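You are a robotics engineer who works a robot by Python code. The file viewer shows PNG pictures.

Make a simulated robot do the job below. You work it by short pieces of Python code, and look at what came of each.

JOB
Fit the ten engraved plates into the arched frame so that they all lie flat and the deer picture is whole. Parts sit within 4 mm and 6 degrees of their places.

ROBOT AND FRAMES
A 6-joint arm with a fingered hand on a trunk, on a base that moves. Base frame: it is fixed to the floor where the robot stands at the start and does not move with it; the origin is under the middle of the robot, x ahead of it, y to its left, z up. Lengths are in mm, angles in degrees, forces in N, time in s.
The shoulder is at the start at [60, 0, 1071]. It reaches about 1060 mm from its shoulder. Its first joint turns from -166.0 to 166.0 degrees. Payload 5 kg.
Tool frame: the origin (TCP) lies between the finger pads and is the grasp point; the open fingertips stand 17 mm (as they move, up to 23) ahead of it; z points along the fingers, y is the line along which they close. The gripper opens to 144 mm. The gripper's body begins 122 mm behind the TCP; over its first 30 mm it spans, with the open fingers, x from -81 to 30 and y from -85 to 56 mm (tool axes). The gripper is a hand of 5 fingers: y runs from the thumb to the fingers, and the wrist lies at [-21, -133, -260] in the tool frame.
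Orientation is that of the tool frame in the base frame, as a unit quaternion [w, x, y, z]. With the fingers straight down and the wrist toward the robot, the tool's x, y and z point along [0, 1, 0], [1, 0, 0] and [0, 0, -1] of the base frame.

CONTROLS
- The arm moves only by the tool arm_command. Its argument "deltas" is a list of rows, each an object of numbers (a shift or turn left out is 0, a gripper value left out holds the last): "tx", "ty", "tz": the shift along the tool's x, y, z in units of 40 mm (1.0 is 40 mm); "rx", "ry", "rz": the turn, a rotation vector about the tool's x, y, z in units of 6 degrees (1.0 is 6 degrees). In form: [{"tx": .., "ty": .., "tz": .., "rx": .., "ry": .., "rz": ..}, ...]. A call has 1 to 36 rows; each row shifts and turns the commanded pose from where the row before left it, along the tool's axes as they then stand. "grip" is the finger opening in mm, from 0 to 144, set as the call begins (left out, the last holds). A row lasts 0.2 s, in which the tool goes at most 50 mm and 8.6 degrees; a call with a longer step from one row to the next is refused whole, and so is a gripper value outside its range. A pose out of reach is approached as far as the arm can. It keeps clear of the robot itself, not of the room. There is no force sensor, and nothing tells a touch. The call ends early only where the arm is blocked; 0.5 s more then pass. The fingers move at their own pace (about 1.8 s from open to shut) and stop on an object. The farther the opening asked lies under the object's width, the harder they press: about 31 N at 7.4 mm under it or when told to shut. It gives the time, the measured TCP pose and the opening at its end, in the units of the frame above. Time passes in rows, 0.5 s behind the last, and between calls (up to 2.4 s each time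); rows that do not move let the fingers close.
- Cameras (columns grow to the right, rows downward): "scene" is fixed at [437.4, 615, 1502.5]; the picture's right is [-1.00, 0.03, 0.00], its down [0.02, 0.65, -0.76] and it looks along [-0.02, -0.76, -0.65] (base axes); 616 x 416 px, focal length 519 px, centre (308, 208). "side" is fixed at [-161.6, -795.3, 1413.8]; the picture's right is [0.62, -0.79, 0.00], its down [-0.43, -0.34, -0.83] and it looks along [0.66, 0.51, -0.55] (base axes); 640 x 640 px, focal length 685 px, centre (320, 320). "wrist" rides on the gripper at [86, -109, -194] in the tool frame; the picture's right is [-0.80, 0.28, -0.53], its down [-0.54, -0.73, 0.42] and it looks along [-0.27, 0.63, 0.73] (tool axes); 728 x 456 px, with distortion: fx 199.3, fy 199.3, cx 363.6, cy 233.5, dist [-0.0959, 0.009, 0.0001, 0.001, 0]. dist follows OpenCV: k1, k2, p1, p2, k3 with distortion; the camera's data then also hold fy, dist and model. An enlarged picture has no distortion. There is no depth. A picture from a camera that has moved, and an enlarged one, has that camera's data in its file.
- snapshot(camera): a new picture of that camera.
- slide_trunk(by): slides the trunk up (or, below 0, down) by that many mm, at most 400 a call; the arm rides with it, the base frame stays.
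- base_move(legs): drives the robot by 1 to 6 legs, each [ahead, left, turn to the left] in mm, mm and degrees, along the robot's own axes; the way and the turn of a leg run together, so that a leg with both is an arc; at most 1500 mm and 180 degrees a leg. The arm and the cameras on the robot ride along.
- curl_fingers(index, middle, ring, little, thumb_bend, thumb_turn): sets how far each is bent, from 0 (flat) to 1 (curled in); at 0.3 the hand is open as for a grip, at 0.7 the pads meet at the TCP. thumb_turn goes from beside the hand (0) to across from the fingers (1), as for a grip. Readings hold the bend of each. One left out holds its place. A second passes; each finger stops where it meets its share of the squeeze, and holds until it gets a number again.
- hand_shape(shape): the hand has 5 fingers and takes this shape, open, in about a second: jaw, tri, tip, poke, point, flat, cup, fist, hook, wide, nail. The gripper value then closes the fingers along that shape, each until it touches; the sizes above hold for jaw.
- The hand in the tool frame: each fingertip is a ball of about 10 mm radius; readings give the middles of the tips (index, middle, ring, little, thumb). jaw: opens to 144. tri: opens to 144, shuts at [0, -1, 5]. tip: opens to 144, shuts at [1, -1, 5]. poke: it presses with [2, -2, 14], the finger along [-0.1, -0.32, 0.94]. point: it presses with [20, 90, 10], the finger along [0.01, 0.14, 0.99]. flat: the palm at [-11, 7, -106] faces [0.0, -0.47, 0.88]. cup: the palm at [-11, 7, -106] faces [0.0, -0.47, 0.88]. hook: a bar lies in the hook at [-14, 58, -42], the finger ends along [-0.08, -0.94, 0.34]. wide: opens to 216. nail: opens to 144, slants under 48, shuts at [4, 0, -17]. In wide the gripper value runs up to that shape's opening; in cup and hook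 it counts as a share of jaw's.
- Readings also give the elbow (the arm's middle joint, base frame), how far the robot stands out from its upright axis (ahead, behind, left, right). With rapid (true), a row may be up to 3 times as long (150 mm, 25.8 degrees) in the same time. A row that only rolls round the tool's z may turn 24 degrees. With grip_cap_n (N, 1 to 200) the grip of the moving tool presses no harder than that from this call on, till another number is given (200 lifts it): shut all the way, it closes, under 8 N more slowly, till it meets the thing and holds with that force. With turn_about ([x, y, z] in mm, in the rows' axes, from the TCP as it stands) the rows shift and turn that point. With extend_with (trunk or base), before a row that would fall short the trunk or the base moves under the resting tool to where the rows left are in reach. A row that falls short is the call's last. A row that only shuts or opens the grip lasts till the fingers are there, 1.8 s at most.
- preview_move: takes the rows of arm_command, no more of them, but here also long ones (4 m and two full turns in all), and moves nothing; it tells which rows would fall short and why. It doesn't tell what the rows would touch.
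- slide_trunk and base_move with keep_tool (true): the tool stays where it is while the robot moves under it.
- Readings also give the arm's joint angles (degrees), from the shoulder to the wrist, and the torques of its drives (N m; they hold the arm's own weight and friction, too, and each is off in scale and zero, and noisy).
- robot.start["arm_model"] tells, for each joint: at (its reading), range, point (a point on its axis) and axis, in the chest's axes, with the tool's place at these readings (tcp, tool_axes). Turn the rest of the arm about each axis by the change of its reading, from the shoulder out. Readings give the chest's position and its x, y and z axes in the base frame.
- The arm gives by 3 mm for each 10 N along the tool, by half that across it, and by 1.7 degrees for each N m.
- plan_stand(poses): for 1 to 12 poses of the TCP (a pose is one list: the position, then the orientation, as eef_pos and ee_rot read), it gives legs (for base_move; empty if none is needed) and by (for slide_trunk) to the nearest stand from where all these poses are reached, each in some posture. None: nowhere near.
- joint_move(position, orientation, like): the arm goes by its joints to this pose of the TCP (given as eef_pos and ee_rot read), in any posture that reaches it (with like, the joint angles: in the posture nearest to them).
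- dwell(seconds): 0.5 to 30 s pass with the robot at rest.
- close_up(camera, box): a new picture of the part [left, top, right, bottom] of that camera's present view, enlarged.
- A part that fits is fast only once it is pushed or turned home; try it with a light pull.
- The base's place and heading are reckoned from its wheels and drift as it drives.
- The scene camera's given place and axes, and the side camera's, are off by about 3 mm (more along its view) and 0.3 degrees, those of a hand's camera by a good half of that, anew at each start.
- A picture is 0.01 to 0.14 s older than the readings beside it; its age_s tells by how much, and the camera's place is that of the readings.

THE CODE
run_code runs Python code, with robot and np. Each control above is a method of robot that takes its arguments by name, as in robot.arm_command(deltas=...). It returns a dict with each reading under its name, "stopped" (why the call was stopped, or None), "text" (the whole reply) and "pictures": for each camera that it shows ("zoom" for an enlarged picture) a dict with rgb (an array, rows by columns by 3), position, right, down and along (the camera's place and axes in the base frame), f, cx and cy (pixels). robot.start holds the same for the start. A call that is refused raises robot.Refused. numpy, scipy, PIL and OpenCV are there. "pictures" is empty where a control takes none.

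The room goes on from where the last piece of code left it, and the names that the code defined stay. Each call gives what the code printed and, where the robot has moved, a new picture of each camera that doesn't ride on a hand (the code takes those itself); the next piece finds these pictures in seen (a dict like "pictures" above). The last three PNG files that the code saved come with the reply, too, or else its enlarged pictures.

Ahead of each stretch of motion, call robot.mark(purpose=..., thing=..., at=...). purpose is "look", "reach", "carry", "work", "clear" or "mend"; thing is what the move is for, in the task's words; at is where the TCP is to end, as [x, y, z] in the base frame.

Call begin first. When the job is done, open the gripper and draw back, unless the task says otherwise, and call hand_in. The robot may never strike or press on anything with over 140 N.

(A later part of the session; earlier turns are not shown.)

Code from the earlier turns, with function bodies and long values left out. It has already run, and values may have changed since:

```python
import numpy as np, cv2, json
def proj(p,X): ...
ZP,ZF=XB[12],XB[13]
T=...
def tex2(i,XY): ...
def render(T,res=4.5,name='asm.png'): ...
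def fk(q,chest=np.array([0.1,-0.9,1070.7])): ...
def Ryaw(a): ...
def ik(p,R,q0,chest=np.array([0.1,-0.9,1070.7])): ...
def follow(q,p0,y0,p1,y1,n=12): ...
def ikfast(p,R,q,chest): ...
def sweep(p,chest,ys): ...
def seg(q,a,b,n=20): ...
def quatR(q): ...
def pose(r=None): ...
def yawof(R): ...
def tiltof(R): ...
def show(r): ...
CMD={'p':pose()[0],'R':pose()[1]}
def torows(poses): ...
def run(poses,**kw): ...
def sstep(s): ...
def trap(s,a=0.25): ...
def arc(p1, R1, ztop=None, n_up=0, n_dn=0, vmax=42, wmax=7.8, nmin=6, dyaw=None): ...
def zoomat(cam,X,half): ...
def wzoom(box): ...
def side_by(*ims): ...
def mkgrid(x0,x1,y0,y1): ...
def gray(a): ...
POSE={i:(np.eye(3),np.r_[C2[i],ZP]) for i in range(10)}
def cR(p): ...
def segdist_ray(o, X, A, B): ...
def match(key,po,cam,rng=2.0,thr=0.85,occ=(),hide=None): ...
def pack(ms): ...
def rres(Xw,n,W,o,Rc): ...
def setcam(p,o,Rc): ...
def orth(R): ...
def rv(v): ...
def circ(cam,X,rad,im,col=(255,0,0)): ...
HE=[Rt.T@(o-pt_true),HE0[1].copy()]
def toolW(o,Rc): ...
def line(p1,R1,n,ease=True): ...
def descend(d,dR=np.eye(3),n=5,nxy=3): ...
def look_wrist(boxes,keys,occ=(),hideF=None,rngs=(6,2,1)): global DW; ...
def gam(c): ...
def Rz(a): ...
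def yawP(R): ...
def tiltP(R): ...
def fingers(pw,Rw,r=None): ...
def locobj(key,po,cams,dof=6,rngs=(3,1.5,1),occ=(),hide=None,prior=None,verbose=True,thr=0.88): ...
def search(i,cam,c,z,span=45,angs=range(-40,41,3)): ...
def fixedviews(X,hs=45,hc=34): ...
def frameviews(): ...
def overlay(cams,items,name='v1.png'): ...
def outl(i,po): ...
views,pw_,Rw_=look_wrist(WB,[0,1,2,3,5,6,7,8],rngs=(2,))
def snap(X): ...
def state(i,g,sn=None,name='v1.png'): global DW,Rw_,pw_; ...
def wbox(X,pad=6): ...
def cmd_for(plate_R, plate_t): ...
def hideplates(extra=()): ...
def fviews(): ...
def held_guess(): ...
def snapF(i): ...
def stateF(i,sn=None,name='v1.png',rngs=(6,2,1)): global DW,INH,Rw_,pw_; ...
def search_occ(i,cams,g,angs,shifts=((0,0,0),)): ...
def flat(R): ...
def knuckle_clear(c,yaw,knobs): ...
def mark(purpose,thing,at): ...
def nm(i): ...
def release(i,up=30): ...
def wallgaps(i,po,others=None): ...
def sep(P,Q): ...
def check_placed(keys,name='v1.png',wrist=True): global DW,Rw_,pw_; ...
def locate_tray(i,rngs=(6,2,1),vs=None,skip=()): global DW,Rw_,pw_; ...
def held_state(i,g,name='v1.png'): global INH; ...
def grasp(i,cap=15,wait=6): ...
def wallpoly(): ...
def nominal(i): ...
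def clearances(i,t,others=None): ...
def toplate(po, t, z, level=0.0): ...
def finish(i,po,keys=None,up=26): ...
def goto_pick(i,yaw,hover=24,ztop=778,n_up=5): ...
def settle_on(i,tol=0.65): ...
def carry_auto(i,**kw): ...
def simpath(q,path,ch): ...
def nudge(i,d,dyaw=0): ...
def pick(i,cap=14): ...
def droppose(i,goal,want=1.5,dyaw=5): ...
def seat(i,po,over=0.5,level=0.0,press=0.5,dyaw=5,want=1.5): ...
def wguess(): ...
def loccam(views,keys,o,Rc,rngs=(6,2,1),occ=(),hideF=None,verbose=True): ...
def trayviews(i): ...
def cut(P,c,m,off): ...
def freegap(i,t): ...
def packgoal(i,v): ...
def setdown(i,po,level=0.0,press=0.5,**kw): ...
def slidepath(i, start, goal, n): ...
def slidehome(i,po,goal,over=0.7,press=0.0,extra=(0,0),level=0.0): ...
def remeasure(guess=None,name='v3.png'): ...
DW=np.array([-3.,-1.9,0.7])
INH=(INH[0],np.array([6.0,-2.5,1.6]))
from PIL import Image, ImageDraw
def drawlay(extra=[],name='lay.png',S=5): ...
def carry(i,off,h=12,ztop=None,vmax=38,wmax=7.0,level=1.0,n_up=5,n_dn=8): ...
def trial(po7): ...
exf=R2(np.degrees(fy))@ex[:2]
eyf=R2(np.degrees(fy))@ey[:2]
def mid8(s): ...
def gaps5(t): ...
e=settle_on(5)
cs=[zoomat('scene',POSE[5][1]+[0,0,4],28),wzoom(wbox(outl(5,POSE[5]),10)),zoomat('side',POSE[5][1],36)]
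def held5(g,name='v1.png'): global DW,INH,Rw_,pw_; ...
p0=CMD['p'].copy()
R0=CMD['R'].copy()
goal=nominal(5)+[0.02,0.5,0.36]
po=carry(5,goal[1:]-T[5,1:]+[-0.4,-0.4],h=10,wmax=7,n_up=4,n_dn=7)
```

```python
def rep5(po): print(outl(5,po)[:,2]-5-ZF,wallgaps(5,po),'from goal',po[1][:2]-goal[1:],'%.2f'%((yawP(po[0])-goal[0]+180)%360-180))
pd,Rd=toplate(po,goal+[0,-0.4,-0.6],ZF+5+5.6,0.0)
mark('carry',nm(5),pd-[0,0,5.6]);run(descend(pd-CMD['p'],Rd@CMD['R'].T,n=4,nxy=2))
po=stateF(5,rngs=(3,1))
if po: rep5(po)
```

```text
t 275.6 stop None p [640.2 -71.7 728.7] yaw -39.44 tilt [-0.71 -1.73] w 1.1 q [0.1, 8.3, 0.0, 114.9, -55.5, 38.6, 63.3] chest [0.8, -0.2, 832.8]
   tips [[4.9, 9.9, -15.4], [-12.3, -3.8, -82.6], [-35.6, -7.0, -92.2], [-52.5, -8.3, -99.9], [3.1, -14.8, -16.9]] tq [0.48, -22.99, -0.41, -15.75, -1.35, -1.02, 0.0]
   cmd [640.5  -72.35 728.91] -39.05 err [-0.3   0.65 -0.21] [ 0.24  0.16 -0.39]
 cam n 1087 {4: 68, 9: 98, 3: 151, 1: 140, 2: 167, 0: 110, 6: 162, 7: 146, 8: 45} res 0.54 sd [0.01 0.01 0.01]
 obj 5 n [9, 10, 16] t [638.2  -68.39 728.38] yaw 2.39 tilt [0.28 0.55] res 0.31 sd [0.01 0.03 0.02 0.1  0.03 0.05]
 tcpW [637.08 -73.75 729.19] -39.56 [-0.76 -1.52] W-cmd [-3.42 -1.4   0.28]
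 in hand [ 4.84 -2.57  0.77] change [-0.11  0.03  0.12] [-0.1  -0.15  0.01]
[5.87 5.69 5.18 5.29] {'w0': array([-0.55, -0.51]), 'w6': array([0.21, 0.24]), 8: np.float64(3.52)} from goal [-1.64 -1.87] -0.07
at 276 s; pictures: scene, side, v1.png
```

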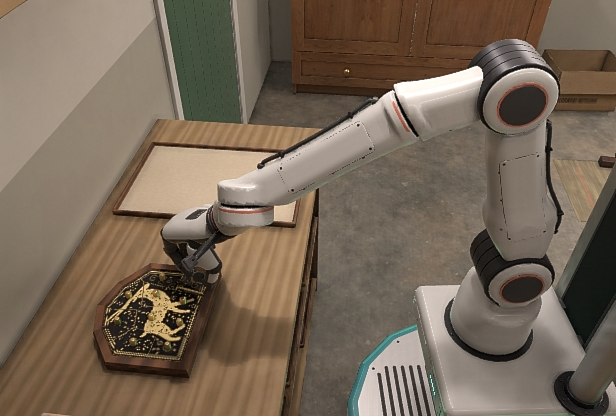

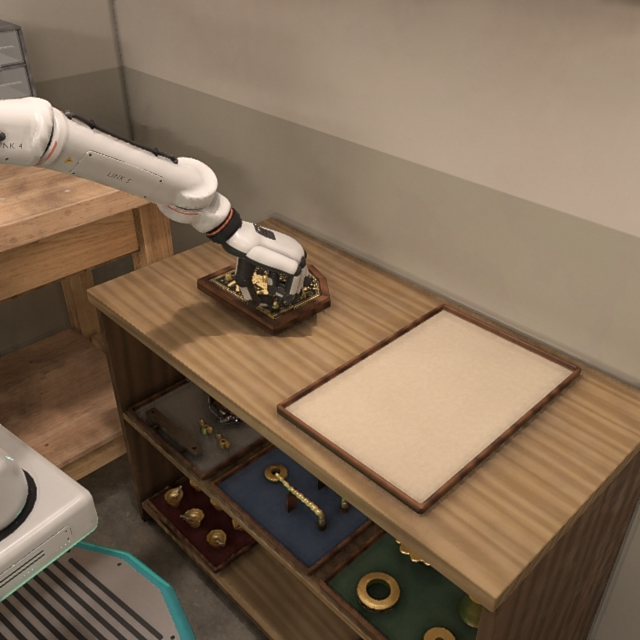

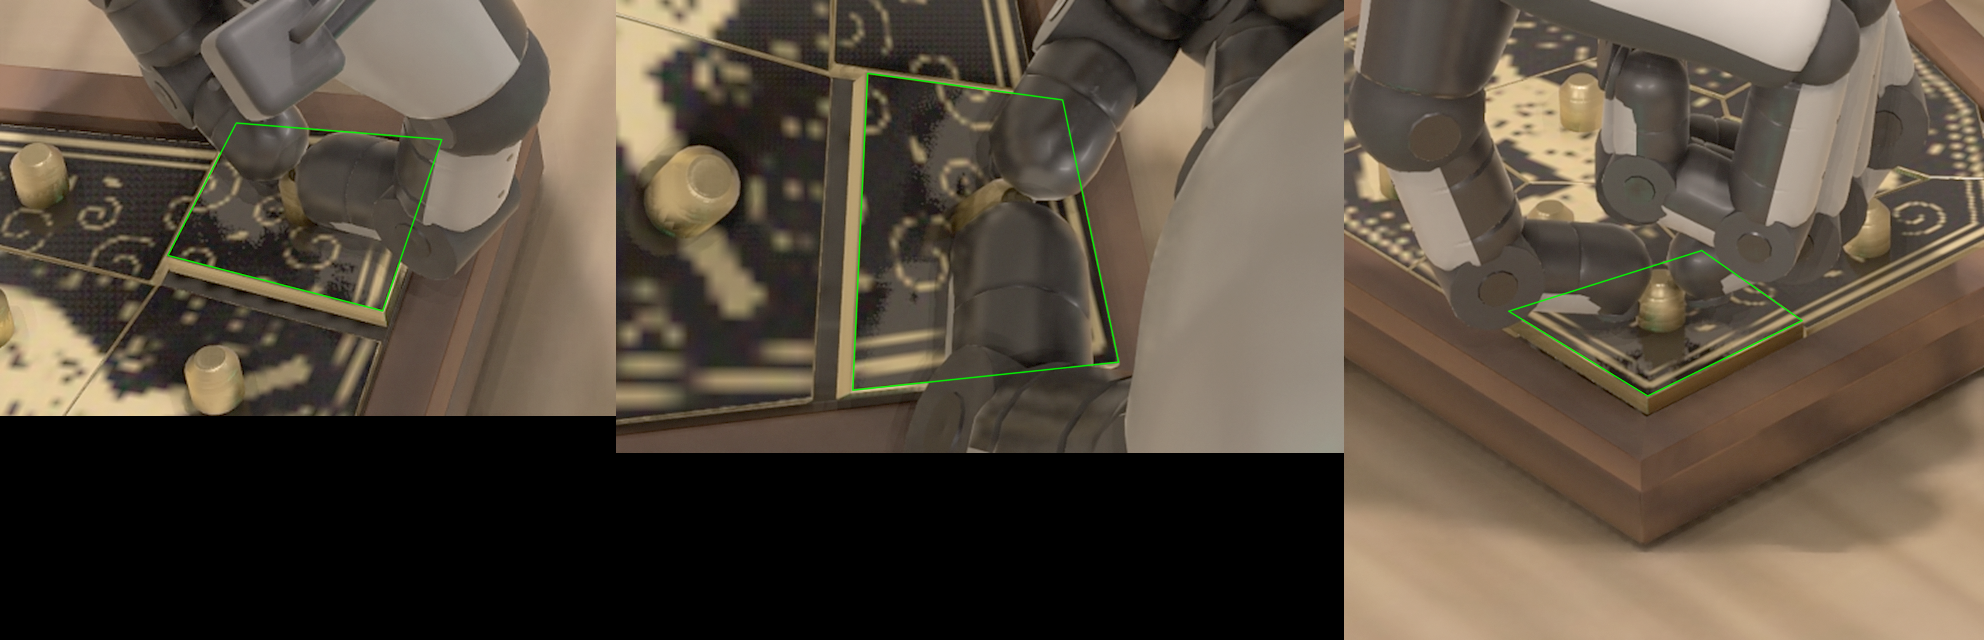

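```python
p0=CMD['p'].copy();R0=CMD['R'].copy()
path=[(p0+d,R0) for d in np.array([[0.3,0.4,-0.5],[0.7,0.9,-1.3],[1.0,1.3,-2.4],[1.1,1.4,-3.9],[1.1,1.4,-5.2],[1.1,1.4,-5.7]])]
mark('carry',nm(5),path[-1][0]);run(path)
po=stateF(5,rngs=(3,1))
if po: rep5(po)
```

```text
t 277.0 stop None p [642.5 -68.4 724.8] yaw -39.44 tilt [-0.71 -1.73] w 1.1 q [-0.3, 9.0, 0.0, 114.8, -56.3, 38.4, 64.6] chest [0.8, -0.1, 832.8]
   tips [[4.9, 9.9, -15.4], [-11.3, -3.0, -83.6], [-36.3, -7.3, -93.0], [-52.5, -8.3, -99.9], [3.1, -14.8, -16.9]] tq [-1.09, -21.31, -0.81, -15.71, -1.27, -0.96, 0.01]
   cmd [641.6  -70.95 723.21] -39.05 err [0.9  2.55 1.59] [ 0.24  0.16 -0.39]
 cam n 1082 {4: 68, 9: 98, 3: 149, 1: 137, 2: 168, 0: 112, 6: 161, 7: 145, 8: 44} res 0.62 sd [0.02 0.01 0.01]
 obj 5 n [11, 10, 13] t [640.21 -65.41 723.28] yaw 2.69 tilt [0.3  0.79] res 0.49 sd [0.01 0.03 0.02 0.12 0.04 0.05]
 tcpW [639.15 -70.64 724.29] -39.55 [-0.77 -1.52] W-cmd [-2.45  0.31  1.08]
 in hand [ 4.7  -2.54  0.97] change [-0.14  0.03  0.2 ] [ 0.2  -0.12 -0.29]
[ 0.86  0.7  -0.02  0.06] {'w0': array([2.6 , 2.82]), 'w6': array([1.65, 1.89]), 0: np.float64(0.92), 7: np.float64(1.52), 8: np.float64(2.15)} from goal [0.36 1.11] 0.23
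at 277 s; pictures: scene, side, v1.png
```

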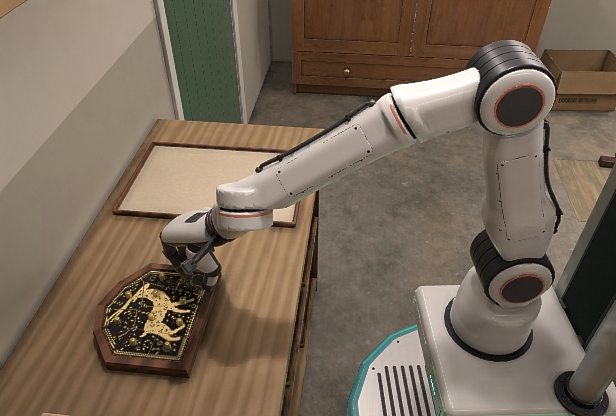

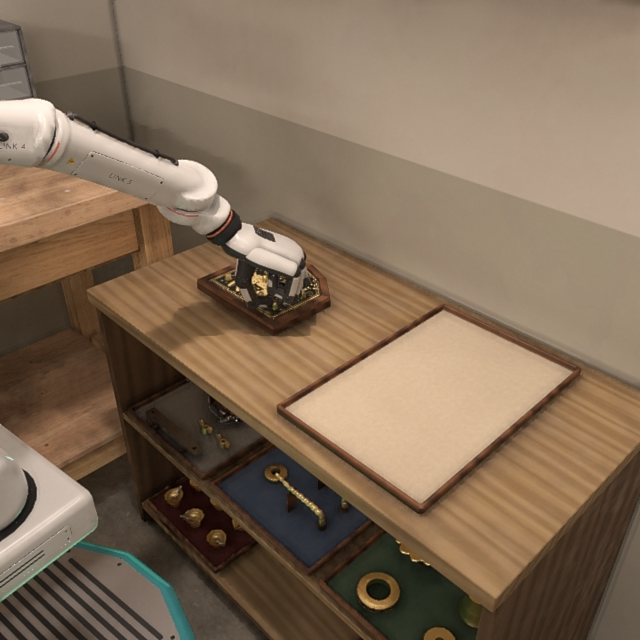

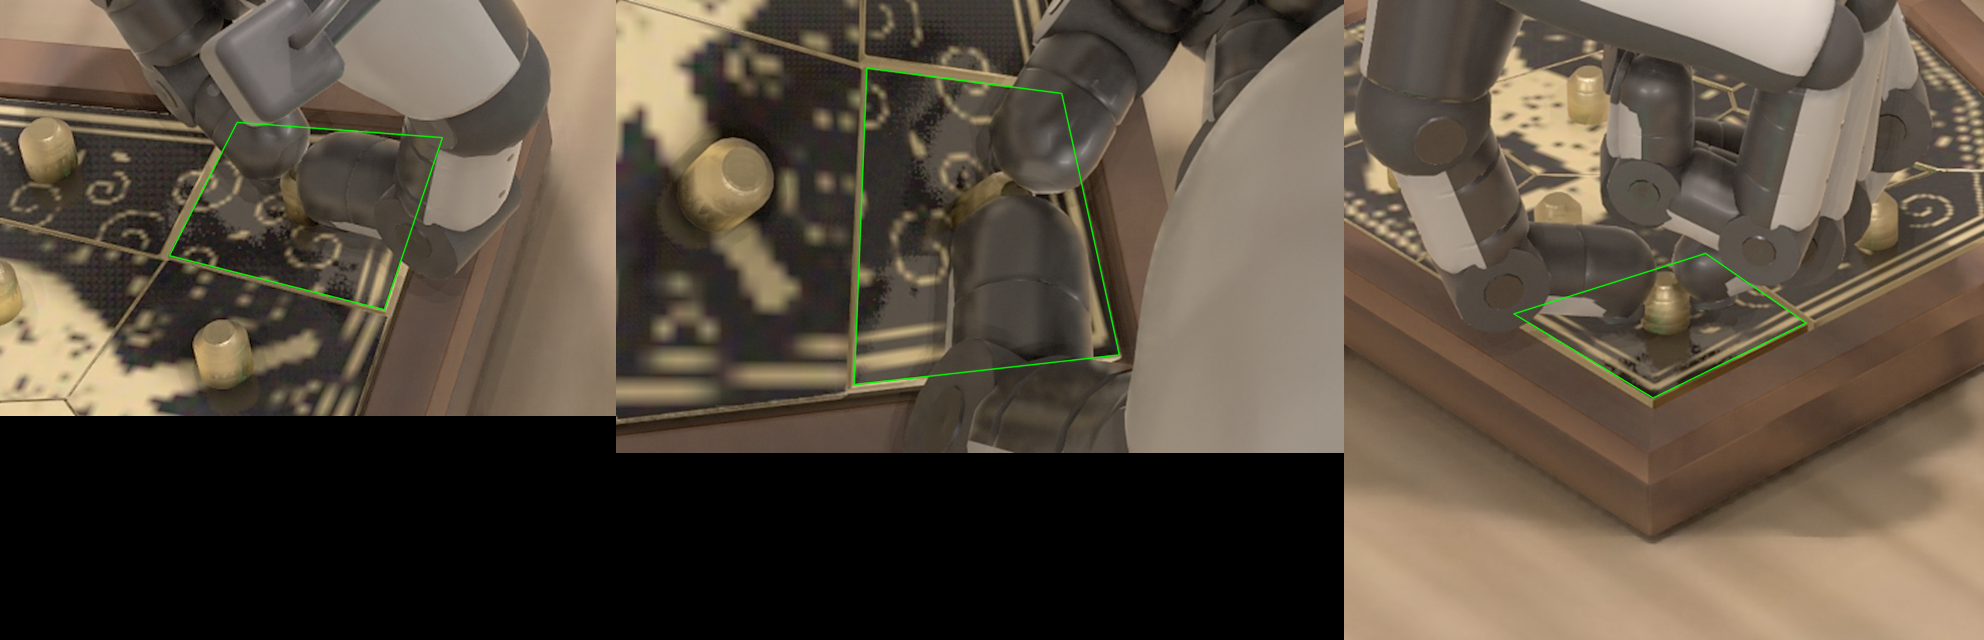

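```python
finish(5,po,keys=[5])
n=nominal(5);print('off nominal',POSE[5][1][:2]-n[1:],(yawP(POSE[5][0])-n[0]+180)%360-180)
```

```text
t 279.5 stop None p [641.5 -69.3 749.8] yaw -39.44 tilt [-0.71 -1.73] w 22.5 q [-0.2, 7.0, 0.0, 113.1, -53.3, 41.3, 59.2] chest [0.7, -0.1, 832.8]
   tips [[3.0, 22.3, -15.4], [-12.9, -4.9, -67.7], [-34.8, -9.5, -79.0], [-52.6, -11.5, -88.4], [3.1, -21.4, -18.2]] tq [-0.47, -21.26, 0.23, -15.96, -1.24, -0.96, -0.06]
   cmd [641.6  -70.95 749.21] -39.05 err [-0.1   1.65  0.59] [ 0.24  0.16 -0.39]
 obj F NOT FOUND [0, 0]
 obj 5 n [42, 33] t [641.05 -65.88 722.87] yaw 2.41 tilt [0.01 0.01] res 0.23 sd [0.01 0.01 0.01 0.02 0.02 0.02]
    off nominal [5.76 1.31] 1.30 corner z [ 0.02  0.01 -0.    0.01]
    gaps 5 {'w0': array([2.35, 2.38]), 'w6': array([2.67, 2.68]), 0: np.float64(0.94), 7: np.float64(1.81), 8: np.float64(1.33)}
off nominal [1.7 1. ] -0.03171277303158604
at 280 s; pictures: scene, side, v1.png
```

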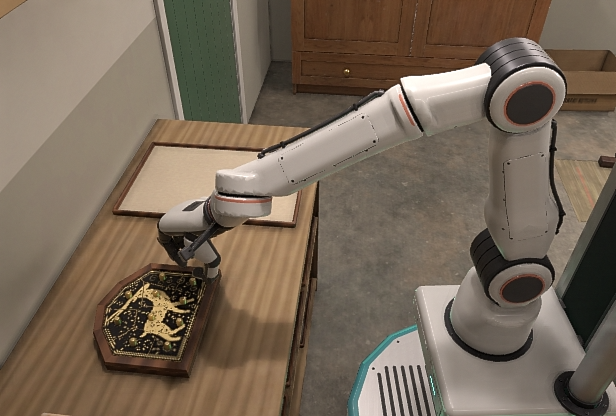

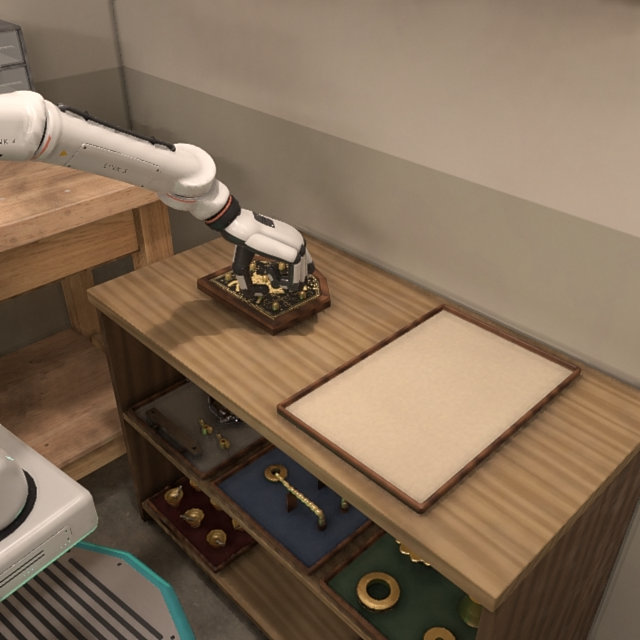

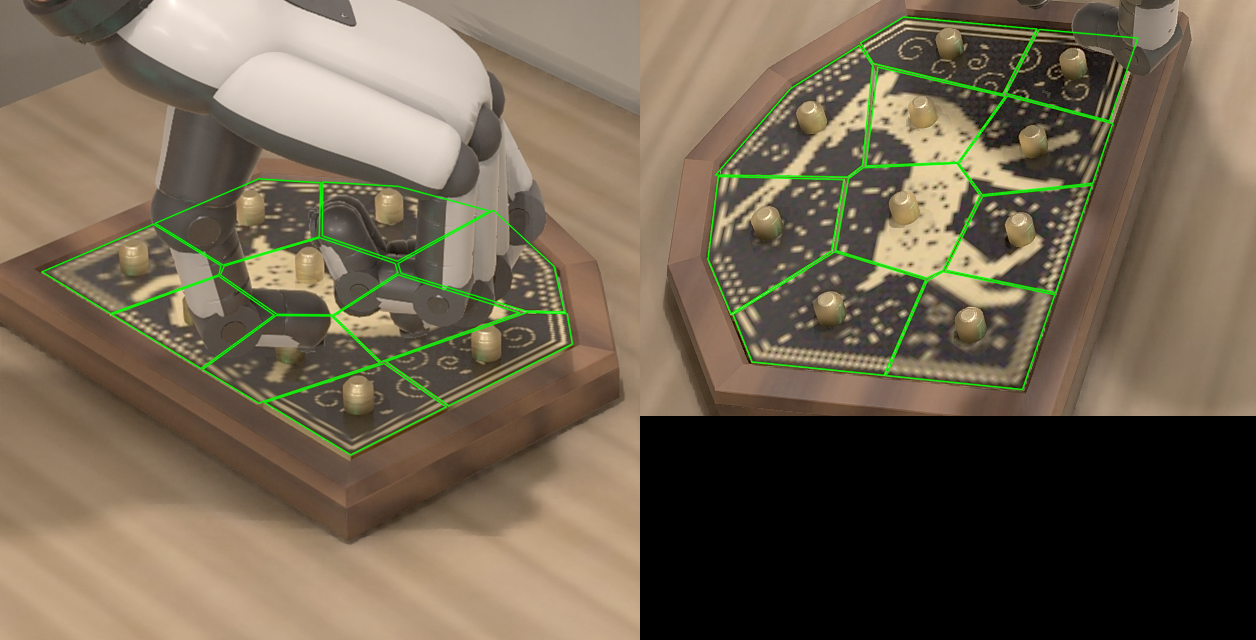

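```python
p1=CMD['p']+np.array([-40,0,160.]);R0=CMD['R'].copy();p0=CMD['p'].copy();n=8
path=[(p0+(p1-p0)*[float(sstep(k/n))**2,0,float(sstep(k/n))],R0) for k in range(1,n+1)]
print(robot.preview_move(deltas=torows(path))['text'].split('\n')[0])
mark('clear','the ten engraved plates',p1);run(path,grip=80)
for k in range(10):
    cs=fixedviews(POSE[k][1]);q=locobj(k,POSE[k],cs,rngs=(4,1.5,1),verbose=False)
    POSE[k]=q;n_=nominal(k);d=q[1][:2]-n_[1:]
    print(k,'off %.1f mm'%np.linalg.norm(d),d,'yaw %.2f'%((yawP(q[0])-n_[0]+180)%360-180),'corner z',outl(k,q)[:,2]-5-ZF)
fv=frameviews();overlay(fv,[],'v1.png')
# rectified top view of the finished picture from the scene camera
cam=fv[1];c=wallpoly().mean(0);S=4;u,v=np.meshgrid(np.arange(1000),np.arange(900))
X=np.r_[c,ZF+5]+np.c_[((450-v.ravel())/S)[:,None]*exf+((500-u.ravel())/S)[:,None]*eyf,np.zeros(u.size)]
uv=proj(cam,X)-.5;im=cv2.remap(gam(cam),uv[:,0].reshape(u.shape).astype('f4'),uv[:,1].reshape(u.shape).astype('f4'),cv2.INTER_CUBIC)
Image.fromarray(im).save('top.png')
```

```text
every row is in reach
t 281.6 stop None p [602.9 -67.6 910.2] yaw -39.44 tilt [-0.81 -1.78] w 80.6 q [-0.5, -5.3, 0.0, 103.8, -46.5, 62.5, 35.2] chest [0.5, -0.1, 832.8]
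   tips [[-0.3, 50.1, 6.2], [-12.9, -4.9, -67.7], [-34.8, -9.5, -79.0], [-52.6, -11.5, -88.4], [0.2, -51.1, 4.7]] tq [-0.27, -16.71, -0.28, -16.75, -1.64, -1.55, -0.11]
   cmd [601.6  -70.95 909.21] -39.05 err [1.3  3.35 0.99] [ 0.14  0.11 -0.39]
0 off 1.6 mm [-0.28  1.56] yaw 0.28 corner z [ 0.03  0.03  0.01 -0.    0.02]
1 off 1.7 mm [0.03 1.68] yaw 0.68 corner z [0.03 0.03 0.03 0.04 0.05]
2 off 1.3 mm [-0.54  1.22] yaw 0.30 corner z [0.02 0.01 0.01 0.01 0.02 0.02 0.02]
3 off 1.2 mm [-0.82  0.92] yaw 0.02 corner z [0.04 0.04 0.04 0.04 0.04]
4 off 1.0 mm [-0.49  0.88] yaw 0.03 corner z [0.04 0.04 0.05 0.05 0.04]
5 off 2.0 mm [1.67 1.03] yaw -0.03 corner z [ 0.01  0.   -0.01 -0.01]
6 off 1.7 mm [0.06 1.69] yaw 1.37 corner z [0.03 0.03 0.03 0.03 0.03 0.03]
7 off 1.7 mm [-0.74  1.53] yaw 0.32 corner z [ 0.03  0.02 -0.    0.  ]
8 off 1.9 mm [1.78 0.74] yaw -0.21 corner z [0.02 0.04 0.02 0.   0.01]
9 off 1.3 mm [-0.48  1.21] yaw 0.09 corner z [ 0.01  0.02  0.   -0.  ]
at 282 s; pictures: scene, side, v1.png, top.png
```

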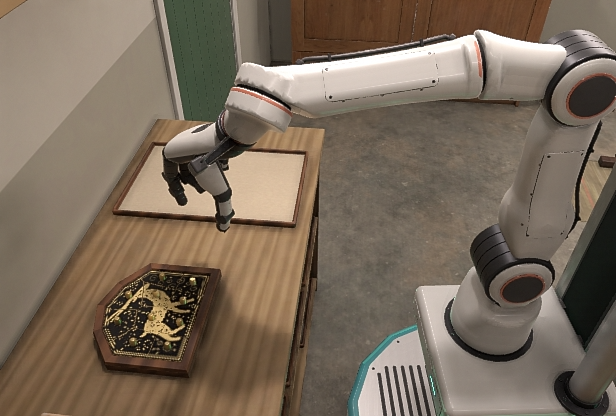

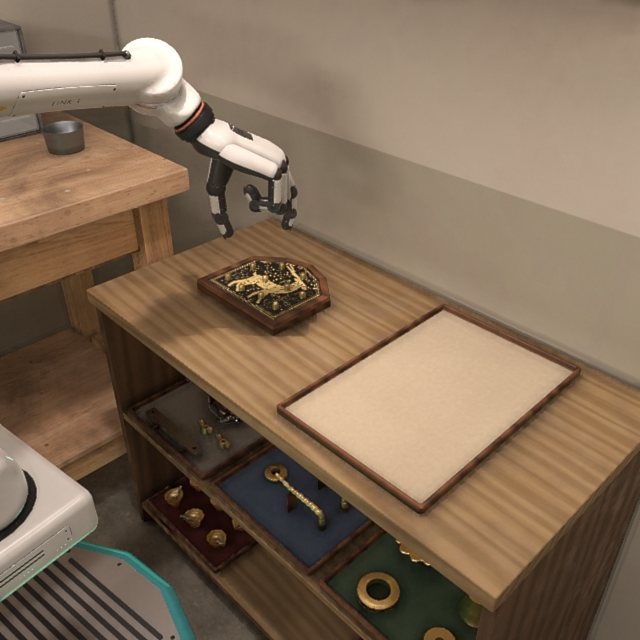

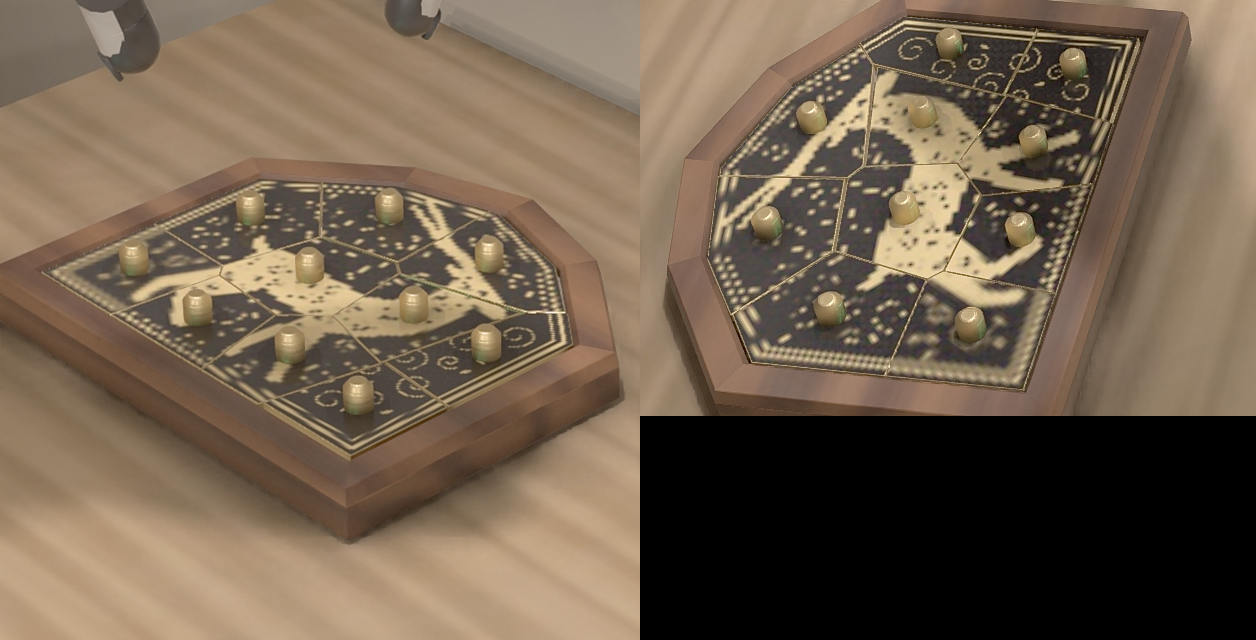

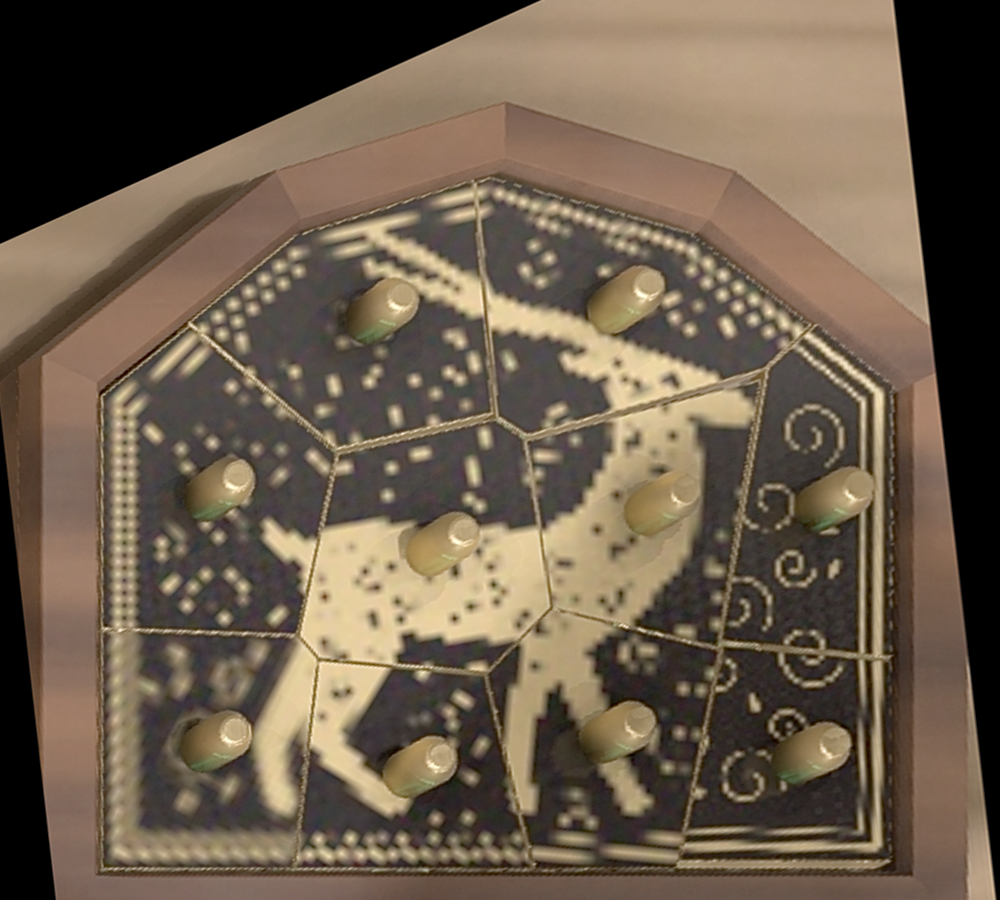

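Request:
hand_in()

```text
Handed in.
```

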